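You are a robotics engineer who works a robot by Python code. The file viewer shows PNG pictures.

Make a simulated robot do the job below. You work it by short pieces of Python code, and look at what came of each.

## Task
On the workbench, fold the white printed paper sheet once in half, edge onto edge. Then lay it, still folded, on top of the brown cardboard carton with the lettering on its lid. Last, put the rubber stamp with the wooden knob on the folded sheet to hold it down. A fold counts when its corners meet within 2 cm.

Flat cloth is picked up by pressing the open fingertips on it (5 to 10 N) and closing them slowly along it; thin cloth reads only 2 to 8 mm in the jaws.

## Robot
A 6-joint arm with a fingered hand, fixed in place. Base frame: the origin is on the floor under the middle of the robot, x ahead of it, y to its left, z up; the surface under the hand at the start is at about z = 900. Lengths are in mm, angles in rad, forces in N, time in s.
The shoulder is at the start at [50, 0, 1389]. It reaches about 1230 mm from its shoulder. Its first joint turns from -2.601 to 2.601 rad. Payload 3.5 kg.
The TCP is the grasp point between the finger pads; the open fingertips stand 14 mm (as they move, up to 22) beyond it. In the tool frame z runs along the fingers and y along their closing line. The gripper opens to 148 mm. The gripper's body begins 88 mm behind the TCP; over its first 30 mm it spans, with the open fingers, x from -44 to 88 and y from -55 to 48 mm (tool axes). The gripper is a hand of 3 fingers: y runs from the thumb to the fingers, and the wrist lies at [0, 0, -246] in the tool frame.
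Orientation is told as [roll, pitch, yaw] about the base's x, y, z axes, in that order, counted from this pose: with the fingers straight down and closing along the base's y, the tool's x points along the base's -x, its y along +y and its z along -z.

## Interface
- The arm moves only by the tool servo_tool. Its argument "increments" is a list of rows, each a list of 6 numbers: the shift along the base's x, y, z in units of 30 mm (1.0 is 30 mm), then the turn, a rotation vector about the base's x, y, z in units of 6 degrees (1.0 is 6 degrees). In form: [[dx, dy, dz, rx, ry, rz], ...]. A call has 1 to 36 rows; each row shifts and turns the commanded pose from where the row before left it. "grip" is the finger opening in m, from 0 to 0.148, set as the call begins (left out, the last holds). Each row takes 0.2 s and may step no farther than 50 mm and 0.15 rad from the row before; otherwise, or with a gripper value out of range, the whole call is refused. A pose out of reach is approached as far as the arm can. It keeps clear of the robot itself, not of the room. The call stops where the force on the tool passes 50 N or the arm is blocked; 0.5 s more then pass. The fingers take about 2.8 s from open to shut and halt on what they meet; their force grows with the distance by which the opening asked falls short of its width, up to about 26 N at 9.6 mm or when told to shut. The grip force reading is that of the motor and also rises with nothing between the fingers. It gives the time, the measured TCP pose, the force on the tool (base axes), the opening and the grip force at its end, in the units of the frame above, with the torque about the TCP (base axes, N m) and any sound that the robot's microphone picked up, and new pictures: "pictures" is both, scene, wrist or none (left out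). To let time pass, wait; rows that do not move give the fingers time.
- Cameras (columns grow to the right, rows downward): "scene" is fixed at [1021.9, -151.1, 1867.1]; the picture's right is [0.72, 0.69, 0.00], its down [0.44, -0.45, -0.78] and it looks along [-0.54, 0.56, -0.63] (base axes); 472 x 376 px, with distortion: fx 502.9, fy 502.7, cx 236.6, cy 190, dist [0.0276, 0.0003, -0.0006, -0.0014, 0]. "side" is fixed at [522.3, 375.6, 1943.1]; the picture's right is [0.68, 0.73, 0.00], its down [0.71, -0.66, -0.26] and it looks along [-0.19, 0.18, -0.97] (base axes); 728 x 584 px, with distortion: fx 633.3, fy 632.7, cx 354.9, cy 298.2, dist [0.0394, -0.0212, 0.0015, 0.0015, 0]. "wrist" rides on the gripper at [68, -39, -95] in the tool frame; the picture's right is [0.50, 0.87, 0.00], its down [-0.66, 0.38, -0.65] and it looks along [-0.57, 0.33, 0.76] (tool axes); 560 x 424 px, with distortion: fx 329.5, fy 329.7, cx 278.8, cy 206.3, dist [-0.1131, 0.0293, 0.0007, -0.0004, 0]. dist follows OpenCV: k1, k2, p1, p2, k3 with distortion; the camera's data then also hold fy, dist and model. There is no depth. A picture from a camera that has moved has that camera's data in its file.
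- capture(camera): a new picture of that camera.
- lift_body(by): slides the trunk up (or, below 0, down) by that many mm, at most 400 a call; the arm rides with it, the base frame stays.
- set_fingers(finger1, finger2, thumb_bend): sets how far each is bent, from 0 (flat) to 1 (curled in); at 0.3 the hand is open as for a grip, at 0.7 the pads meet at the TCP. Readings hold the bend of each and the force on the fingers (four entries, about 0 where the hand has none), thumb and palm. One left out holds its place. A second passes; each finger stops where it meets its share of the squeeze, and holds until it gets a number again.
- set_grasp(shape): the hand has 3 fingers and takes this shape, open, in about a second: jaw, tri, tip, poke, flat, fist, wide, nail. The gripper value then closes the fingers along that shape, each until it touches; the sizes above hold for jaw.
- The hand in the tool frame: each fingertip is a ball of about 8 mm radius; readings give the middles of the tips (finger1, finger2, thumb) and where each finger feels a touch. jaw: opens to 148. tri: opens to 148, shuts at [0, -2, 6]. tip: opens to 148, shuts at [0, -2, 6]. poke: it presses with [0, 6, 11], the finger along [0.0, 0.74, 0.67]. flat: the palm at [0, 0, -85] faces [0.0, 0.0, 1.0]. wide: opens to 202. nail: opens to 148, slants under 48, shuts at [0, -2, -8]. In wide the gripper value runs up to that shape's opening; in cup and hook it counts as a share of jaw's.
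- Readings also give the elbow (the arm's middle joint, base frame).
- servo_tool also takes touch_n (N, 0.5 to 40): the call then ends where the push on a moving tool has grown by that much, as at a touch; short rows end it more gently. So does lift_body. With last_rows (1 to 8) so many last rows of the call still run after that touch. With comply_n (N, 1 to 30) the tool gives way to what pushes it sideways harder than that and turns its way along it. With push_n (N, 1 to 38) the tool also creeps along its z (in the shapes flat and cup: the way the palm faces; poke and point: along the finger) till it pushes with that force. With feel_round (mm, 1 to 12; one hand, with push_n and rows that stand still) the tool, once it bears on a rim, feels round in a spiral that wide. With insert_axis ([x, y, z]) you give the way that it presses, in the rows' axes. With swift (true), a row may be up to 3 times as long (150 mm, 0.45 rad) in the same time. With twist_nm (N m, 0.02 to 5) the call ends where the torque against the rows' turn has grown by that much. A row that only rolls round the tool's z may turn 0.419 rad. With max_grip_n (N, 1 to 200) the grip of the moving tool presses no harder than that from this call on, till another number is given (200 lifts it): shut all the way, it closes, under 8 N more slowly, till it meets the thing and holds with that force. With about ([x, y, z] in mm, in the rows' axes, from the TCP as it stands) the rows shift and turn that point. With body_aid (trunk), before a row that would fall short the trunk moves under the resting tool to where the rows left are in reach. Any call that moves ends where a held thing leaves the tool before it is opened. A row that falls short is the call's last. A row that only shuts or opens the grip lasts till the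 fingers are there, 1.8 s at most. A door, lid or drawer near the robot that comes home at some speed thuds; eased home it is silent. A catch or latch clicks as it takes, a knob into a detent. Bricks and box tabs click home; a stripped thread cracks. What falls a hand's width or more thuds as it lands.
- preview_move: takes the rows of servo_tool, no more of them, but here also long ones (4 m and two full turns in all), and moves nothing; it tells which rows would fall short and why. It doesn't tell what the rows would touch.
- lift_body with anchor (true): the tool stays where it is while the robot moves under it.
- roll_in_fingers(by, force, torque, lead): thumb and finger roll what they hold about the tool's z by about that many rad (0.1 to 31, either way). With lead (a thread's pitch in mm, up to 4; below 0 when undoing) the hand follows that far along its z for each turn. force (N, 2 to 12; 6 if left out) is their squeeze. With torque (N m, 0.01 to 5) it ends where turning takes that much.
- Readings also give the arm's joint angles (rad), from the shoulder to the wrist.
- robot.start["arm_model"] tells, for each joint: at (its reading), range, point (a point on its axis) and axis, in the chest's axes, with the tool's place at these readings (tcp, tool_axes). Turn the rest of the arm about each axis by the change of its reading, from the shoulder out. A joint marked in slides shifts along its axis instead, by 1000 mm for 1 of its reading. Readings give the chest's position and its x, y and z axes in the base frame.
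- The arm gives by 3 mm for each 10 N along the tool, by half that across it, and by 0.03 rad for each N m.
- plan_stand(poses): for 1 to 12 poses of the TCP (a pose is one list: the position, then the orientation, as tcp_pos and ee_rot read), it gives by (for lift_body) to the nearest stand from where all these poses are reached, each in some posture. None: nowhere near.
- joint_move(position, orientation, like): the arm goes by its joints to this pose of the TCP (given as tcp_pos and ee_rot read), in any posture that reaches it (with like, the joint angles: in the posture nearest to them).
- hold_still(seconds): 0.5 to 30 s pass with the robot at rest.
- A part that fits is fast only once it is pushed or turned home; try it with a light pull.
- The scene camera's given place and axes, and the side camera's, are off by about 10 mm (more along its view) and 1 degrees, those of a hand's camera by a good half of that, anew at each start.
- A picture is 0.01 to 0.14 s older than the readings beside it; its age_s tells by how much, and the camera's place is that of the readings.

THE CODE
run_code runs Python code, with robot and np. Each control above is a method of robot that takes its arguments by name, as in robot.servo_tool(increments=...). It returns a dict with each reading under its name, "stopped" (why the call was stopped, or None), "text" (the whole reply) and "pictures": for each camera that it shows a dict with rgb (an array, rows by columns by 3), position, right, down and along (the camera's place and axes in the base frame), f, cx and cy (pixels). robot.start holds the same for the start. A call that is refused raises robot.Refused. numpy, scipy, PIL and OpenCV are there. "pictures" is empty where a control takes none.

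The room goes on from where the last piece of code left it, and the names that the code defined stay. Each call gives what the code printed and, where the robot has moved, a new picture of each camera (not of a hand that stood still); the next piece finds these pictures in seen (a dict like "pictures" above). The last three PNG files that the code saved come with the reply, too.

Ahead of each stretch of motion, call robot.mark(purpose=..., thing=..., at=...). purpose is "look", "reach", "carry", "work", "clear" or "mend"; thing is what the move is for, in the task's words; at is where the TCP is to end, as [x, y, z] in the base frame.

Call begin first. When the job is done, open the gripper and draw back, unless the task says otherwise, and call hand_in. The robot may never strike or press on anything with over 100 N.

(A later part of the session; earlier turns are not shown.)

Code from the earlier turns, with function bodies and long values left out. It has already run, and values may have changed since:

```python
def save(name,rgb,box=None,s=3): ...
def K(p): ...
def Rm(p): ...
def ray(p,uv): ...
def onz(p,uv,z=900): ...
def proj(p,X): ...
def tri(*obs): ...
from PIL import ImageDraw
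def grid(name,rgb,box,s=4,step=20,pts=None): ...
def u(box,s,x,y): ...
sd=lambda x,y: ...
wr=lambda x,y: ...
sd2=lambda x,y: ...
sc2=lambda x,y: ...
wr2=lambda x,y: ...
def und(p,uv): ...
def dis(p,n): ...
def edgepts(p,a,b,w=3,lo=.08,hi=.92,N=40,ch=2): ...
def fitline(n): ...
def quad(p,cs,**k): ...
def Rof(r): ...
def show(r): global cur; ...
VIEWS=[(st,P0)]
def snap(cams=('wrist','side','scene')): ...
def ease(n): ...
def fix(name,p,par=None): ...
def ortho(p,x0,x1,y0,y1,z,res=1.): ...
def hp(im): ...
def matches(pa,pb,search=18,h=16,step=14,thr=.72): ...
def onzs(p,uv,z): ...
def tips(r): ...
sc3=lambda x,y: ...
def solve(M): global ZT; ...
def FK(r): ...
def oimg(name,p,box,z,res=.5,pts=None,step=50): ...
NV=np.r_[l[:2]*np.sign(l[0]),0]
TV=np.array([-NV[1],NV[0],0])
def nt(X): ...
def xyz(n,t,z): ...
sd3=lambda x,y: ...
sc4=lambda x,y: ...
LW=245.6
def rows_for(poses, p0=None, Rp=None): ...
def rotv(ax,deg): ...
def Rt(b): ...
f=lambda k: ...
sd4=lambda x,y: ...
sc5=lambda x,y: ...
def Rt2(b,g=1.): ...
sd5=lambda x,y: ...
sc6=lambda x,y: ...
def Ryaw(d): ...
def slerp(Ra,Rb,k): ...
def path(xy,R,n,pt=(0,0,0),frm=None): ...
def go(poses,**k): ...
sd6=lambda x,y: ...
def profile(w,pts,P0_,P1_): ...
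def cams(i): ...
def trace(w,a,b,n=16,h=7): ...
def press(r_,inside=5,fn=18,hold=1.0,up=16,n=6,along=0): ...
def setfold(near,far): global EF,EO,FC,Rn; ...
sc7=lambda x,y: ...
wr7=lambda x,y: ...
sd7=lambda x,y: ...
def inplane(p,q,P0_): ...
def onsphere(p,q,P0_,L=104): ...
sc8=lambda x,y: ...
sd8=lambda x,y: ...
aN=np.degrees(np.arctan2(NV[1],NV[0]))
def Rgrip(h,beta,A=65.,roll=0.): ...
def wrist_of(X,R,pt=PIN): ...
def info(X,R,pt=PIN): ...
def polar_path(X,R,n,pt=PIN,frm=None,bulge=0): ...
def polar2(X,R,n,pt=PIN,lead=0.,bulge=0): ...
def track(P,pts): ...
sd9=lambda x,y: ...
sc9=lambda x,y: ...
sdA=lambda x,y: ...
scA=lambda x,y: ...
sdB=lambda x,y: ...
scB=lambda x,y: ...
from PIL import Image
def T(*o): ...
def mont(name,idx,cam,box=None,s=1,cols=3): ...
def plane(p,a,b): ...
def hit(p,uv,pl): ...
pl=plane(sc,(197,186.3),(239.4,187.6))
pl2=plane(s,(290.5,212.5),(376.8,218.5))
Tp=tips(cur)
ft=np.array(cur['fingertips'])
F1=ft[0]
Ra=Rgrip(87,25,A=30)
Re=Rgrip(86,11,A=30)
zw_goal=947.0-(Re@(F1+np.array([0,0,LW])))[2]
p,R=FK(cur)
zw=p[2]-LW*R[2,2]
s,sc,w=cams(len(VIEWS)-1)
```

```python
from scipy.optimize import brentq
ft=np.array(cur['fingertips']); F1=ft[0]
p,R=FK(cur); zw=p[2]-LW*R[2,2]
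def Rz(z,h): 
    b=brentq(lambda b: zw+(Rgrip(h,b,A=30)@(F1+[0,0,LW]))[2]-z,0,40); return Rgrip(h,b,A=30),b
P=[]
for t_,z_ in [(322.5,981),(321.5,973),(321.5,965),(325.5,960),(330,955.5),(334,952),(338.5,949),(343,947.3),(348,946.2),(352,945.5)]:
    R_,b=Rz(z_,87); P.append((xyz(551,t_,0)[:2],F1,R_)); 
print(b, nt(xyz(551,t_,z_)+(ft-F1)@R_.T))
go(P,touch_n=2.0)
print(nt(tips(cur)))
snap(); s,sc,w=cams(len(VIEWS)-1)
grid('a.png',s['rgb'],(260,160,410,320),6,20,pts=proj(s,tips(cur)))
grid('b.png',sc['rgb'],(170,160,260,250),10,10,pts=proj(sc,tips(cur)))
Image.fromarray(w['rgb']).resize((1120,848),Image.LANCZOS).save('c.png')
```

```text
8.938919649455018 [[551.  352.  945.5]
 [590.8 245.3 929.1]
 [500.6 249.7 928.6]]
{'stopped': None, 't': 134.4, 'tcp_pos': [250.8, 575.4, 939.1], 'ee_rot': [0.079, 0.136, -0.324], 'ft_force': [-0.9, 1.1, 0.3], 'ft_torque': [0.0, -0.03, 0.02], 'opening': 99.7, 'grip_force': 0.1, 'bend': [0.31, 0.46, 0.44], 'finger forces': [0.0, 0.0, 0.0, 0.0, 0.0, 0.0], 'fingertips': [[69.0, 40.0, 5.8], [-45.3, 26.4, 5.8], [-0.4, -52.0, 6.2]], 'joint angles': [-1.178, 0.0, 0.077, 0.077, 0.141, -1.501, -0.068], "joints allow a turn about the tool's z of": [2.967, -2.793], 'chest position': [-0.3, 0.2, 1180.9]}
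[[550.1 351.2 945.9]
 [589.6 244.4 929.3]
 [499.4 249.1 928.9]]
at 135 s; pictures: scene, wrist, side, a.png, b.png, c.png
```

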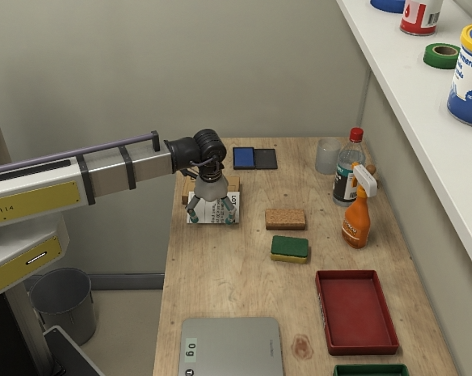

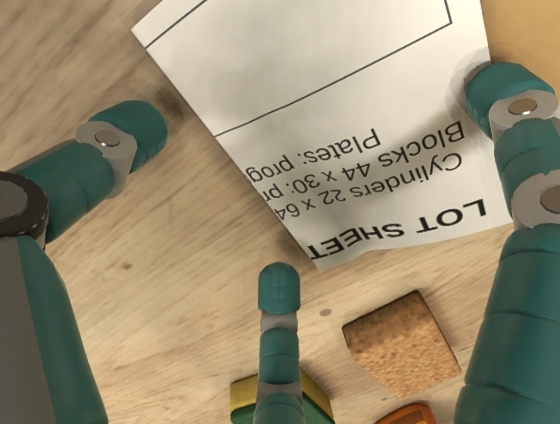

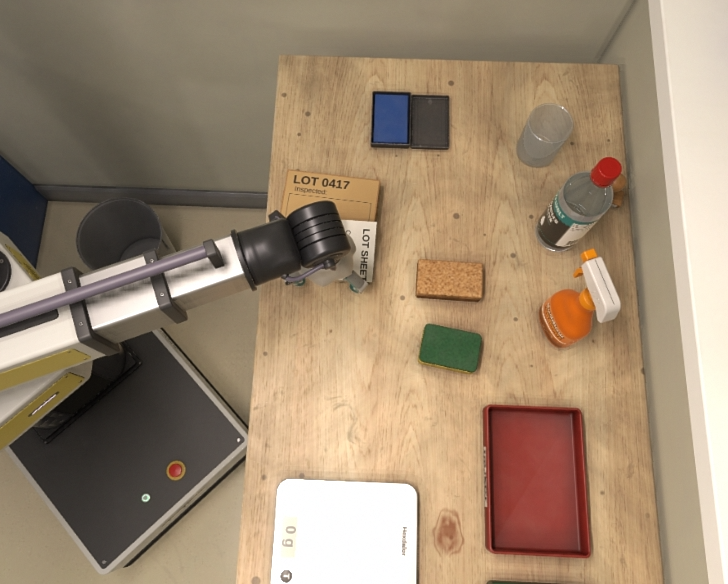

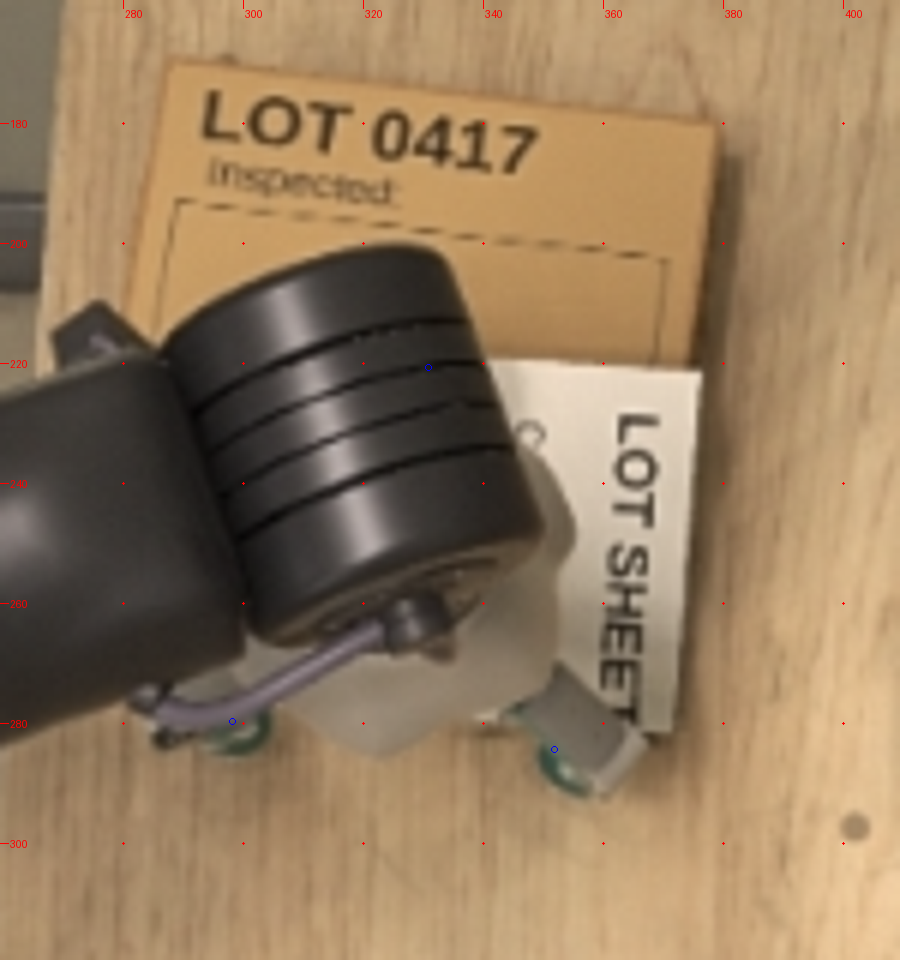

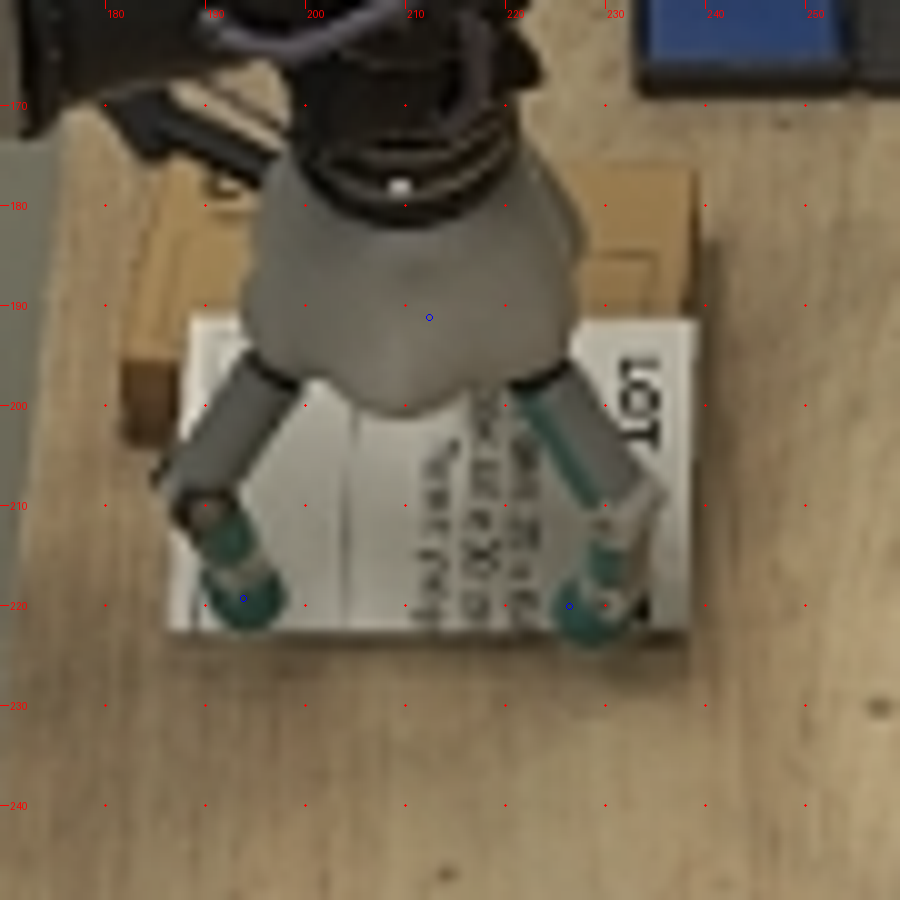

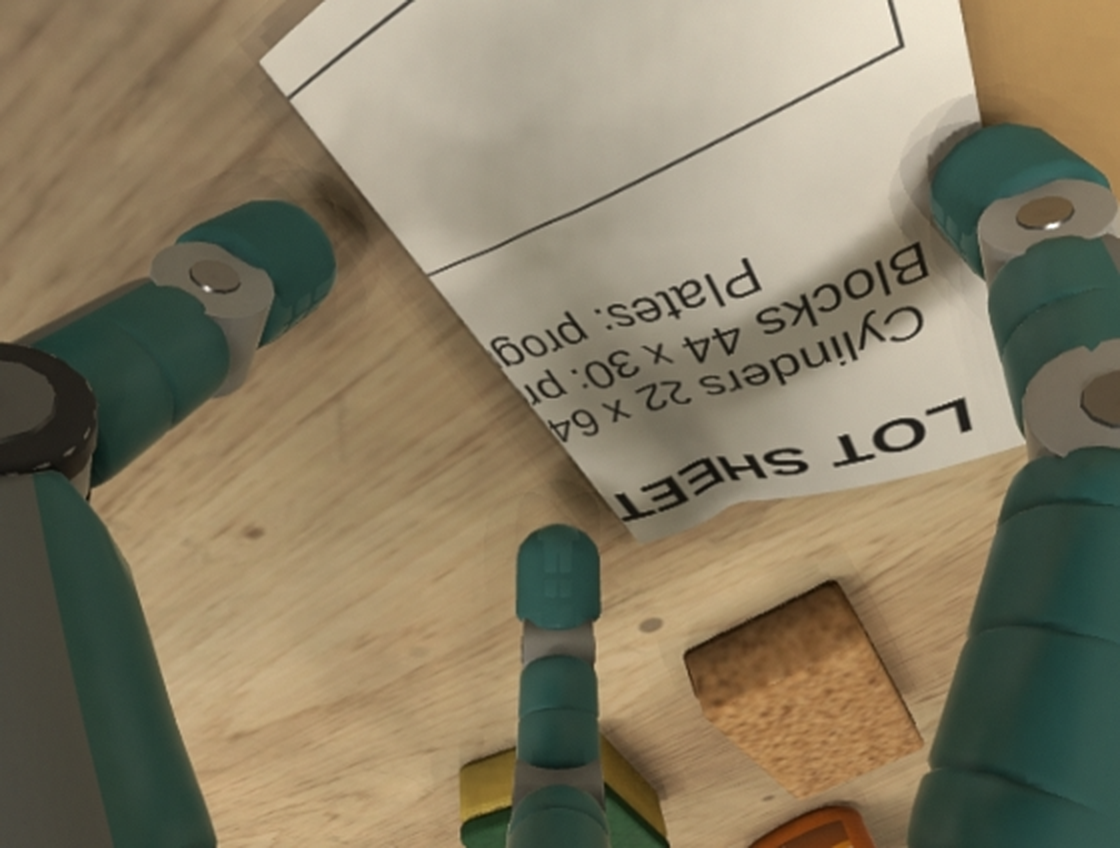

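```python
print('fold +n',T((s,(371.7,281.6)),(sc,(238.6,222.6)),(w,(319,270.5))))
print('fold -n',T((sc,(186.2,222.6)),(w,(129.7,31.0))))
print('top +n',T((s,(376.3,221.2)),(sc,(239.2,191.4))))
pl=plane(sc,(188.4,191.0),(239.2,191.4))
for uv in [(480.5,0),(486,35),(490.5,61)]:
    print('top edge',nt(hit(w,uv,pl)))
print('frame line pts', T((sc,(203.6,222.4)),(w,(214.5,136.5))))
print('lid corners', [nt(onz(s,uv,936)) for uv in [(287.5,169.0),(378.8,180.2)]], T((s,(378.8,180.2)),(sc,(238.8,176.3))))
grid('a.png',w['rgb'],(400,0,560,160),6,20,pts=proj(w,tips(cur)))
```

```text
fold +n (array([623.4, 255.5, 909.9]), [1.1, 0.7, 0.7])
fold -n (array([476.2, 263.3, 904.1]), [0.1, 0.1])
top +n (array([627.7, 355. , 941.6]), [0.5, 0.5])
top edge [526. 357. 942.]
top edge [535.8 355.3 943.1]
top edge [544.  354.4 943.7]
frame line pts (array([525.4, 261. , 906.2]), [0.0, 0.0])
lid corners [array([468.7, 450.4, 936. ]), array([629.6, 435. , 936. ])] (array([629.5, 434.8, 936.3]), [0.1, 0.1])
at 135 s; pictures: a.png
```

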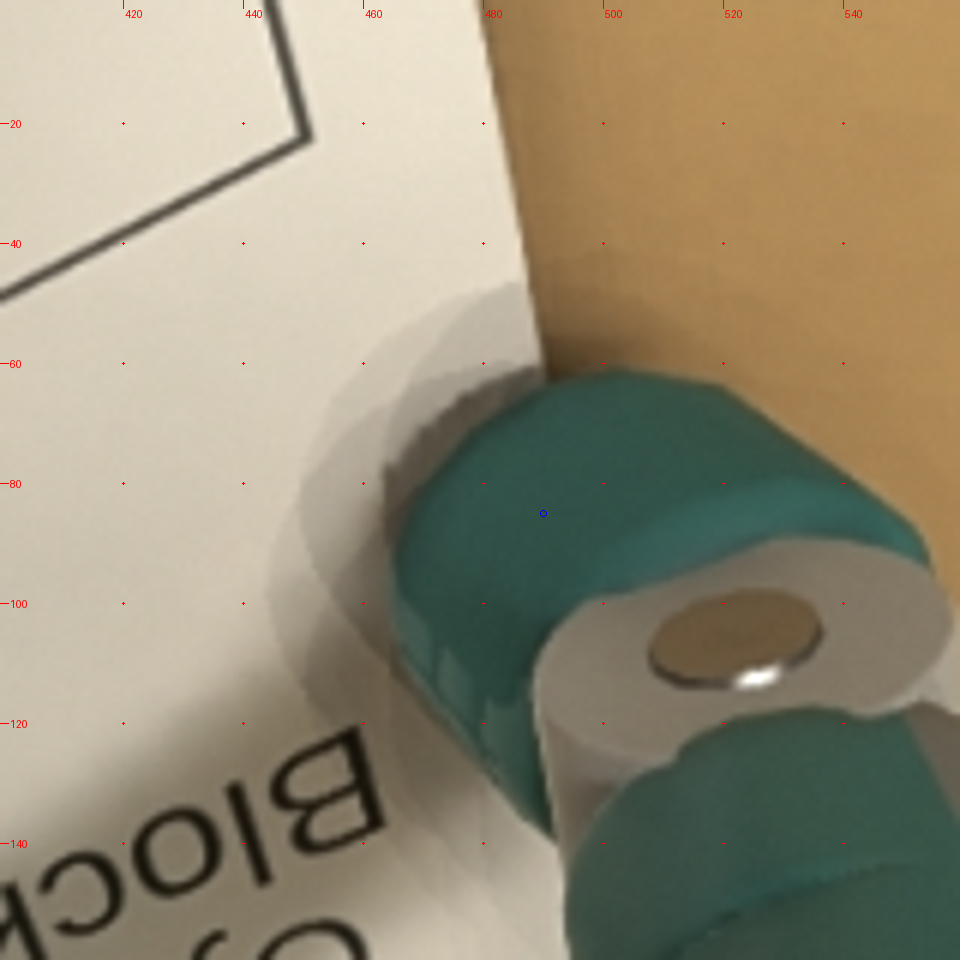

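```python
show(robot.set_fingers(finger2=0.41,thumb_bend=0.41))
show(robot.lift_body(by=-7,touch_n=1.5))
print(nt(tips(cur)))
snap(); s,sc,w=cams(len(VIEWS)-1)
grid('a.png',s['rgb'],(260,160,410,320),6,20,pts=proj(s,tips(cur)))
grid('b.png',sc['rgb'],(170,160,260,250),10,10,pts=proj(sc,tips(cur)))
grid('c.png',w['rgb'],(0,0,560,424),2,40,pts=proj(w,tips(cur)))
```

```text
{'stopped': None, 't': 135.8, 'tcp_pos': [251.0, 575.3, 939.1], 'ee_rot': [0.079, 0.136, -0.324], 'ft_force': [-1.1, 0.3, 0.2], 'mean force': [-0.1, 0.05, -0.16], 'ft_torque': [-0.01, -0.01, 0.01], 'opening': 107.0, 'grip_force': 0.0, 'bend': [0.31, 0.41, 0.41], 'finger forces': [0.1, 0.1, 0.0, 0.1, 0.0, 0.0], 'fingertips': [[69.0, 40.0, 5.8], [-53.4, 30.8, 5.6], [-0.1, -61.6, 5.6]], 'joint angles': [-1.178, 0.0, 0.077, 0.077, 0.141, -1.501, -0.07], 'chest position': [-0.2, 0.2, 1180.9]}
{'stopped': 'the force on the tool changed by as much as was asked; the commanded pose is now the measured one', 't': 136.9, 'tcp_pos': [252.2, 575.8, 934.3], 'ee_rot': [0.08, 0.139, -0.323], 'ft_force': [-0.3, 0.3, 0.1], 'ft_torque': [0.04, 0.01, -0.04], 'opening': 107.8, 'grip_force': 0.1, 'bend': [0.31, 0.41, 0.41], 'finger forces': [0.0, 0.1, 0.1, 0.0, 0.0, 0.0], 'fingertips': [[69.5, 39.9, 4.6], [-53.4, 30.8, 5.6], [-0.1, -61.6, 5.6]], 'joint angles': [-1.176, 0.0, 0.077, 0.077, 0.145, -1.501, -0.07], 'chest position': [-0.1, -0.3, 1178.3]}
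[[551.  350.7 942.5]
 [598.5 238.5 923.8]
 [492.  244.3 923.9]]
at 137 s; pictures: scene, wrist, side, a.png, b.png, c.png
```

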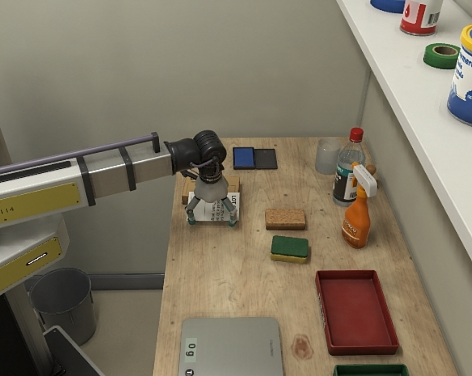

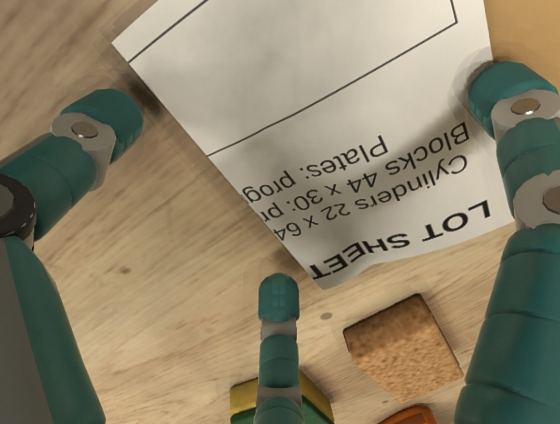

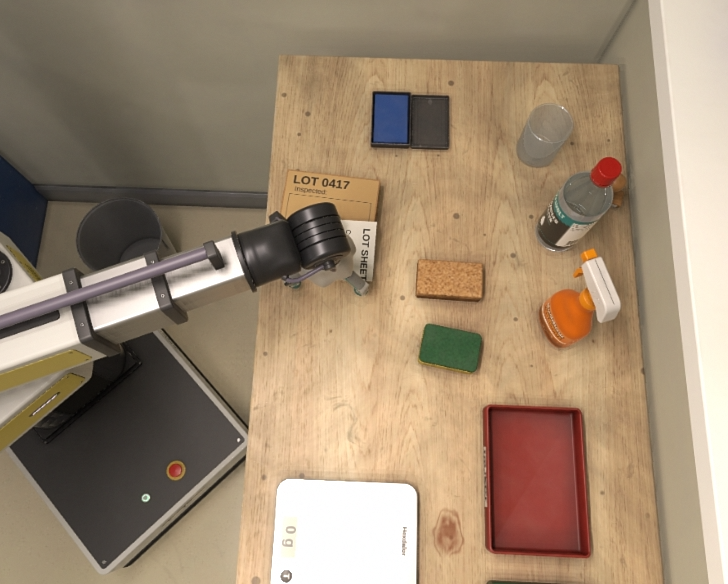

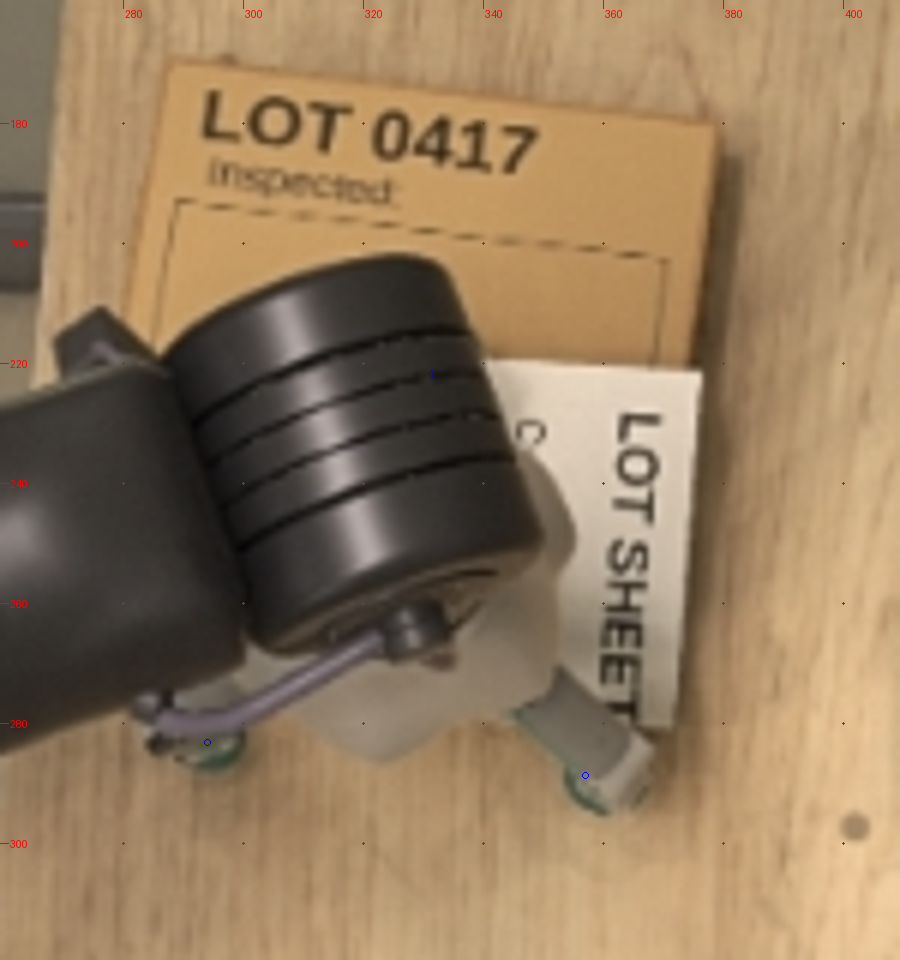

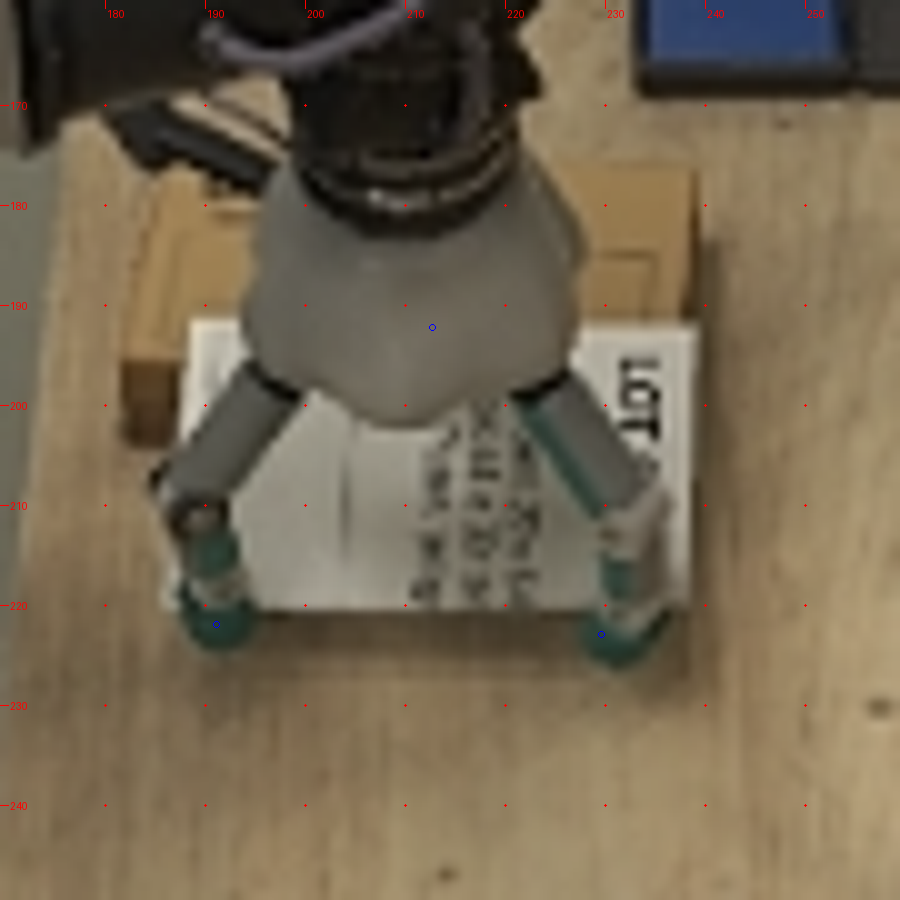

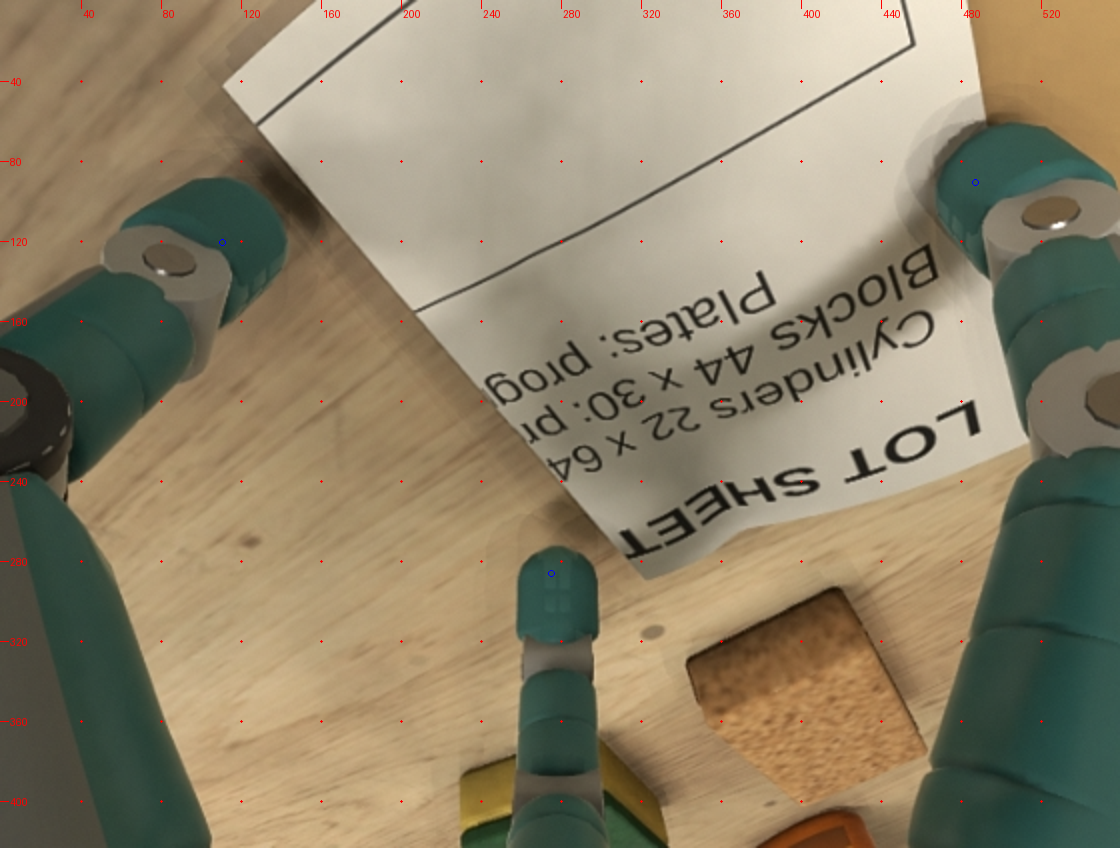

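```python
print('fold +n',T((s,(371.5,280.7)),(sc,(238.5,220.2)),(w,(322.3,289.3))))
print('fold -n',T((sc,(185.8,220.3)),(w,(110.7,42.5))))
print('frame line', T((sc,(203.4,220.3)),(w,(206.5,155.3))))
print('top +n',T((s,(376.3,221.2)),(sc,(239.2,191.8))))
print('f2', T((s,(360.0,289)),(sc,(231.3,222.8)),(w,(278,297))))
print('thumb', T((s,(294.5,282.3)),(sc,(191.3,221.4)),(w,(113,117))))
```

```text
fold +n (array([623. , 254.3, 919.9]), [0.8, 0.6, 0.4])
fold -n (array([475.4, 260.3, 915.5]), [0.5, 0.5])
frame line (array([524.9, 258. , 916.7]), [0.4, 0.4])
top +n (array([627.7, 356. , 939.2]), [0.5, 0.5])
f2 (array([603.2, 236.8, 926.6]), [0.8, 0.5, 0.4])
thumb (array([492.2, 246. , 924. ]), [0.5, 0.2, 0.7])
at 137 s; pictures: none, as the robot has not moved
```

```python
r=show(robot.lift_body(by=-2.5))
print(nt(tips(cur)))
if r['finger forces'][0]<1.0:
    r=show(robot.lift_body(by=-2)); print(nt(tips(cur)))
print(r['text'])
```

```text
{'stopped': None, 't': 137.4, 'tcp_pos': [250.5, 575.1, 934.3], 'ee_rot': [0.084, 0.145, -0.325], 'ft_force': [1.2, -1.4, 4.9], 'ft_torque': [0.3, 0.25, 0.0], 'opening': 108.9, 'grip_force': 0.0, 'bend': [0.3, 0.41, 0.41], 'finger forces': [0.1, 0.0, 0.0, 0.0, 0.0, 0.0], 'fingertips': [[69.7, 41.0, 4.6], [-53.4, 30.8, 5.6], [-0.1, -61.6, 5.6]], 'joint angles': [-1.175, 0.0, 0.075, 0.075, 0.15, -1.497, -0.073], 'chest position': [-0.5, -1.1, 1176.0]}
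[[550.4 352.  943.2]
 [596.7 239.2 923.6]
 [490.2 245.2 923.6]]
{'stopped': None, 't': 138.0, 'tcp_pos': [251.8, 575.4, 931.6], 'ee_rot': [0.087, 0.15, -0.322], 'ft_force': [1.8, -2.3, 7.3], 'ft_torque': [0.42, 0.36, 0.05], 'opening': 109.8, 'grip_force': 0.3, 'bend': [0.3, 0.41, 0.41], 'finger forces': [0.2, 0.0, 0.1, 0.0, 0.0, 0.1], 'fingertips': [[71.0, 40.2, 4.0], [-53.4, 30.8, 5.6], [-0.1, -61.6, 5.6]], 'joint angles': [-1.171, 0.0, 0.075, 0.075, 0.155, -1.496, -0.077], 'chest position': [-0.8, -0.3, 1174.5]}
[[550.  351.9 941.7]
 [598.  238.7 920.7]
 [491.4 244.4 920.8]]
t: 138.0
tcp_pos: [251.8, 575.4, 931.6]
ee_rot: [0.087, 0.15, -0.322]
ft_force: [1.8, -2.3, 7.3]
ft_torque: [0.42, 0.36, 0.05]
opening: 109.8
grip_force: 0.3
shape: fingers
bend: [0.3, 0.41, 0.41]
finger forces: [0.2, 0.0, 0.1, 0.0, 0.0, 0.1]
fingertips: [[71.0, 40.2, 4.0], [-53.4, 30.8, 5.6], [-0.1, -61.6, 5.6]]
joint angles: [-1.171, 0.0, 0.075, 0.075, 0.155, -1.496, -0.077]
elbow: [238.3, 452.8, 1173.0]
trunk travel left (down, up): [-689.0, 281.0]
chest position: [-0.8, -0.3, 1174.5]
chest axes: [[1.0, -0.0002, 0.0], [0.0002, 1.0, 0.0005], [0.0, -0.0005, 1.0]]
at 138 s; pictures: scene, wrist, side
```

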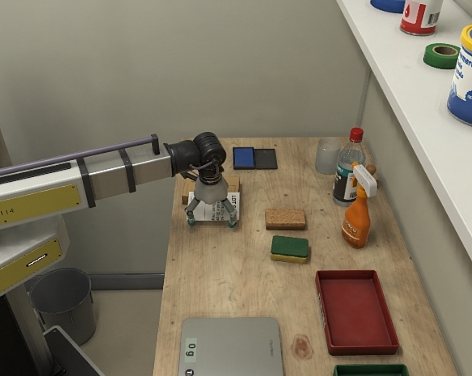

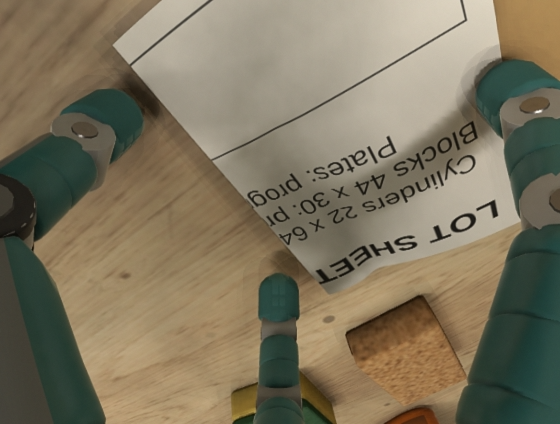

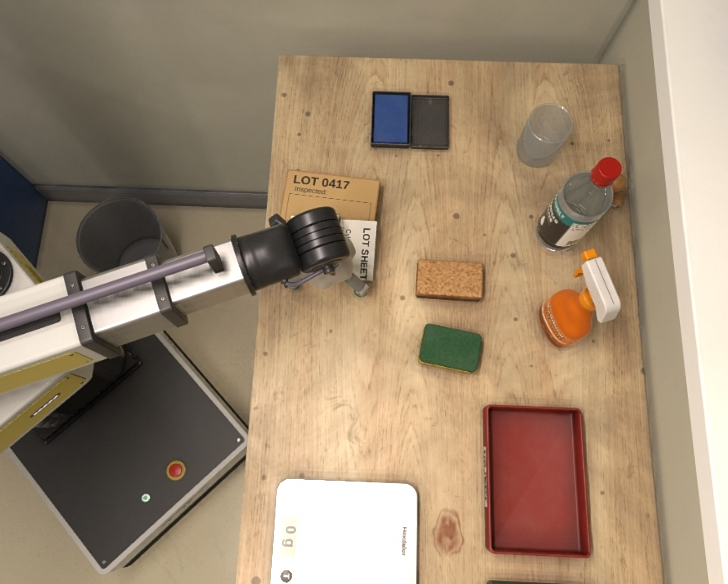

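```python
def shift(dn,dt,n,**k):
    v=(dn*NV+dt*TV)
    rows=[[float(v[0]*e/30),float(v[1]*e/30),0,0,0,0] for e in ease(n)]
    return show(robot.servo_tool(increments=rows,**k))
robot.mark(purpose='mend',thing='folded paper sheet',at=[float(v) for v in FK(cur)[0]+80*TV])
shift(-1,20,5)
print(nt(tips(cur)))
def look():
    global s,sc,w
    snap(); s,sc,w=cams(len(VIEWS)-1)
    grid('a.png',s['rgb'],(260,140,410,300),6,20,pts=proj(s,tips(cur)))
    grid('b.png',sc['rgb'],(170,150,260,240),10,10,pts=proj(sc,tips(cur)))
    grid('c.png',w['rgb'],(0,0,560,424),2,40,pts=proj(w,tips(cur)))
look()
```

```text
{'stopped': None, 't': 139.3, 'tcp_pos': [238.3, 589.5, 933.0], 'ee_rot': [0.087, 0.15, -0.322], 'ft_force': [1.6, -2.1, 7.3], 'ft_torque': [0.42, 0.4, 0.06], 'opening': 109.8, 'grip_force': 0.4, 'bend': [0.3, 0.41, 0.41], 'finger forces': [0.2, 0.0, 0.0, 0.0, 0.0, 0.1], 'fingertips': [[71.0, 40.2, 4.0], [-53.4, 30.8, 5.6], [-0.1, -61.6, 5.6]], 'joint angles': [-1.203, 0.0, 0.079, 0.079, 0.154, -1.491, -0.045], "joints allow a turn about the tool's z of": [2.967, -2.967], 'chest position': [-0.8, -0.2, 1174.6]}
[[550.2 371.4 943.1]
 [598.1 258.2 922.1]
 [491.6 263.9 922.2]]
at 139 s; pictures: scene, wrist, side, a.png, b.png, c.png
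```

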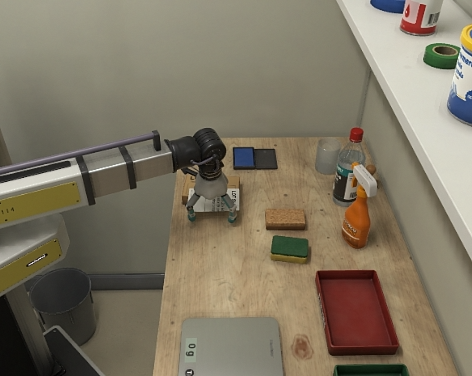

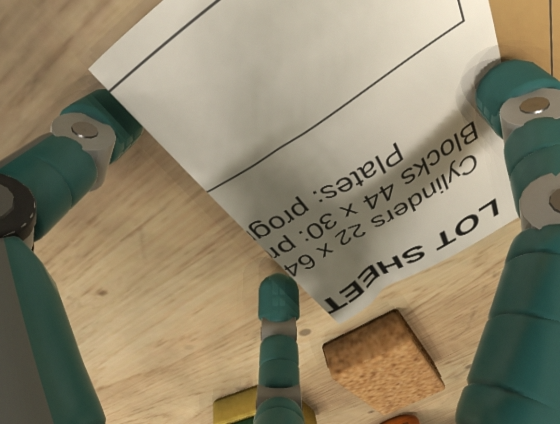

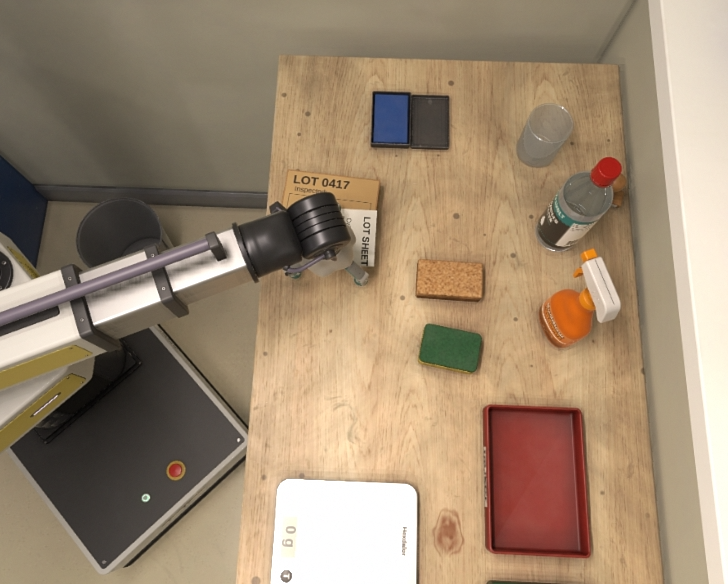

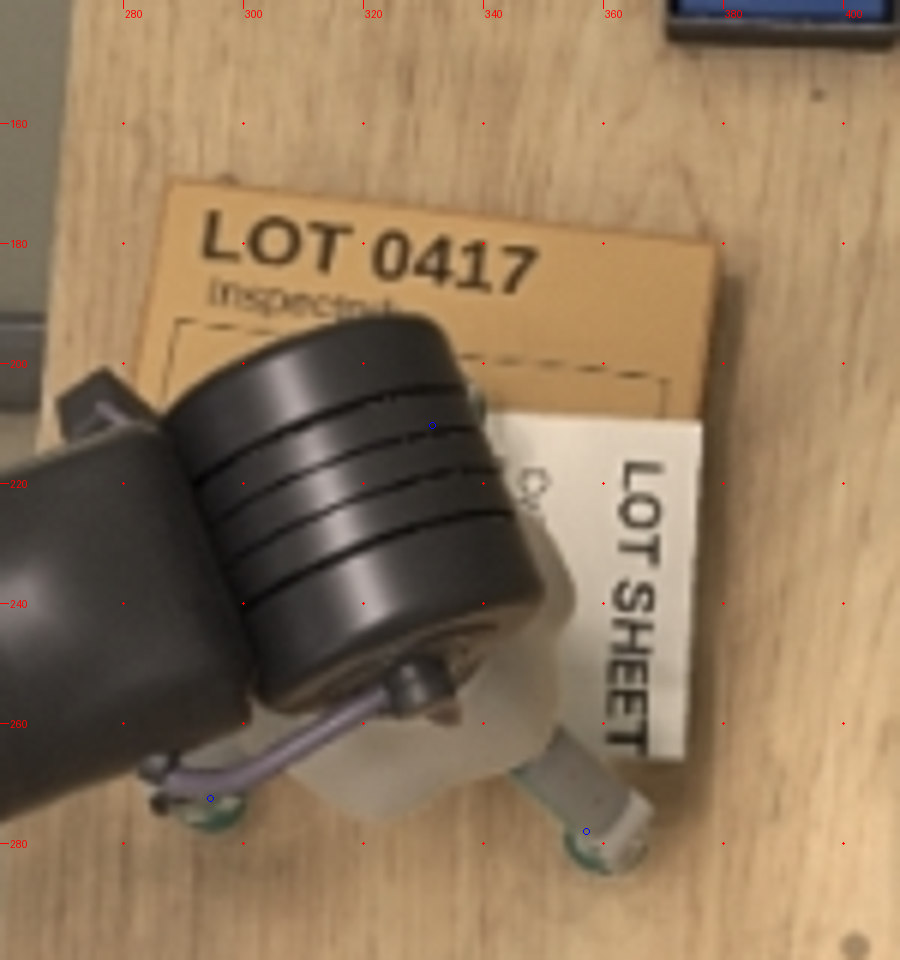

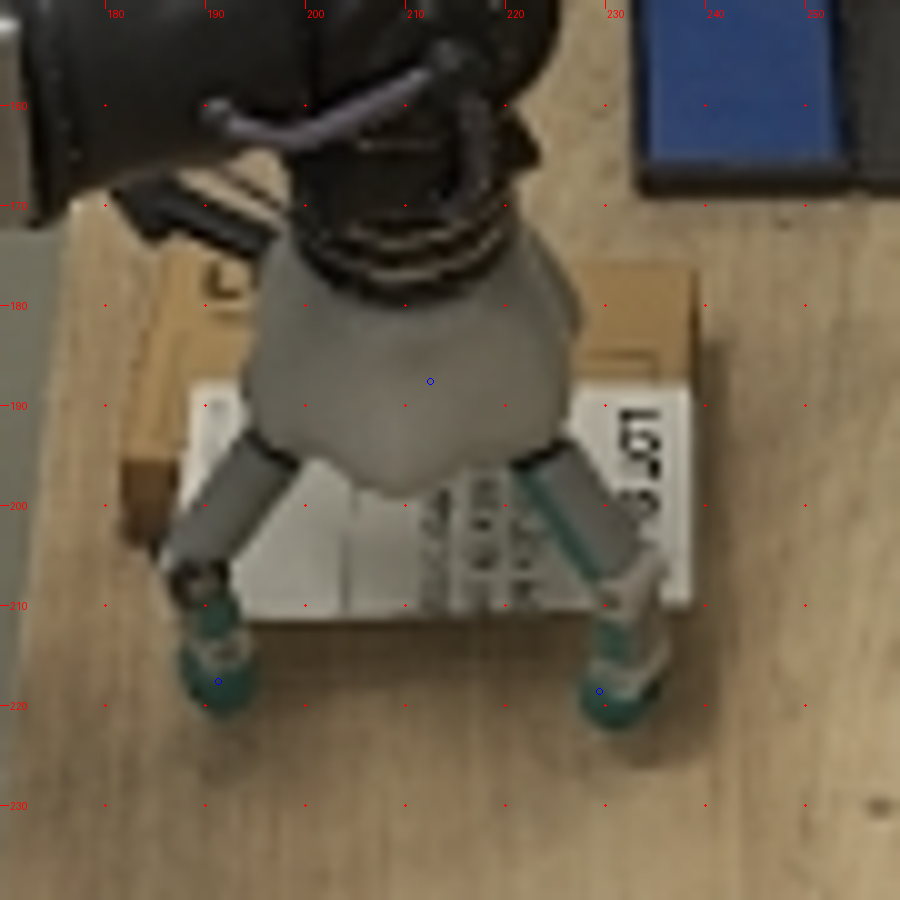

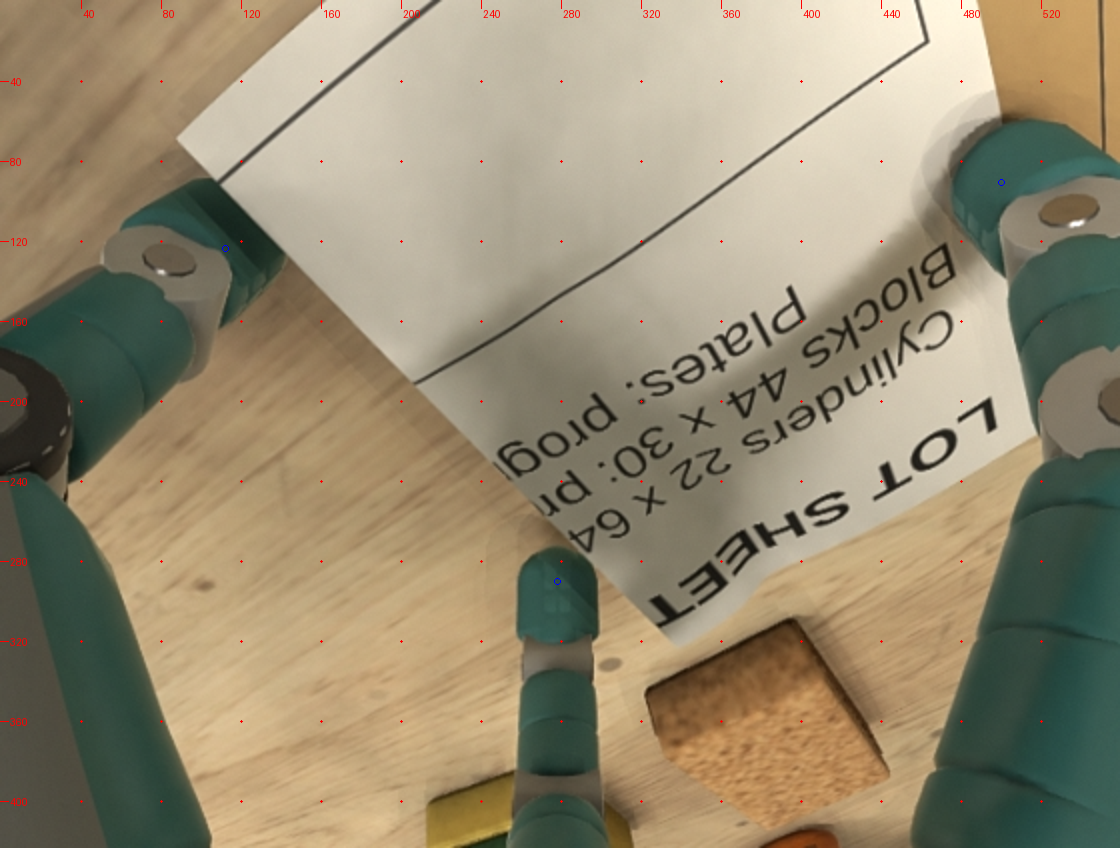

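```python
ft=np.array(cur['fingertips']); F1=ft[0]; p,R=FK(cur)
hb=np.radians(aN+87); ax=[np.sin(hb),-np.cos(hb),0]
R2=rotv(ax,1.1)@R
X=p+R@F1-3*NV+58*TV
go(path(X[:2],R2,11,pt=F1))
print(nt(tips(cur)))
look()
```

```text
{'stopped': None, 't': 141.8, 'tcp_pos': [194.0, 628.5, 933.2], 'ee_rot': [0.093, 0.157, -0.327], 'ft_force': [1.2, -1.2, 3.0], 'ft_torque': [0.21, 0.21, -0.01], 'opening': 109.4, 'grip_force': 0.2, 'bend': [0.3, 0.41, 0.39], 'finger forces': [0.2, 0.0, 0.0, 0.0, 0.0, 0.0], 'fingertips': [[70.8, 41.1, 5.0], [-53.4, 30.8, 5.6], [-0.2, -62.8, 5.8]], 'joint angles': [-1.286, 0.0, 0.091, 0.091, 0.155, -1.471, 0.042], "joints allow a turn about the tool's z of": [2.967, -2.967], 'chest position': [-0.8, 0.2, 1174.4]}
[[547.1 430.6 943.1]
 [593.5 316.8 922.2]
 [486.  322.6 921.7]]
at 142 s; pictures: scene, wrist, side, a.png, b.png, c.png
```

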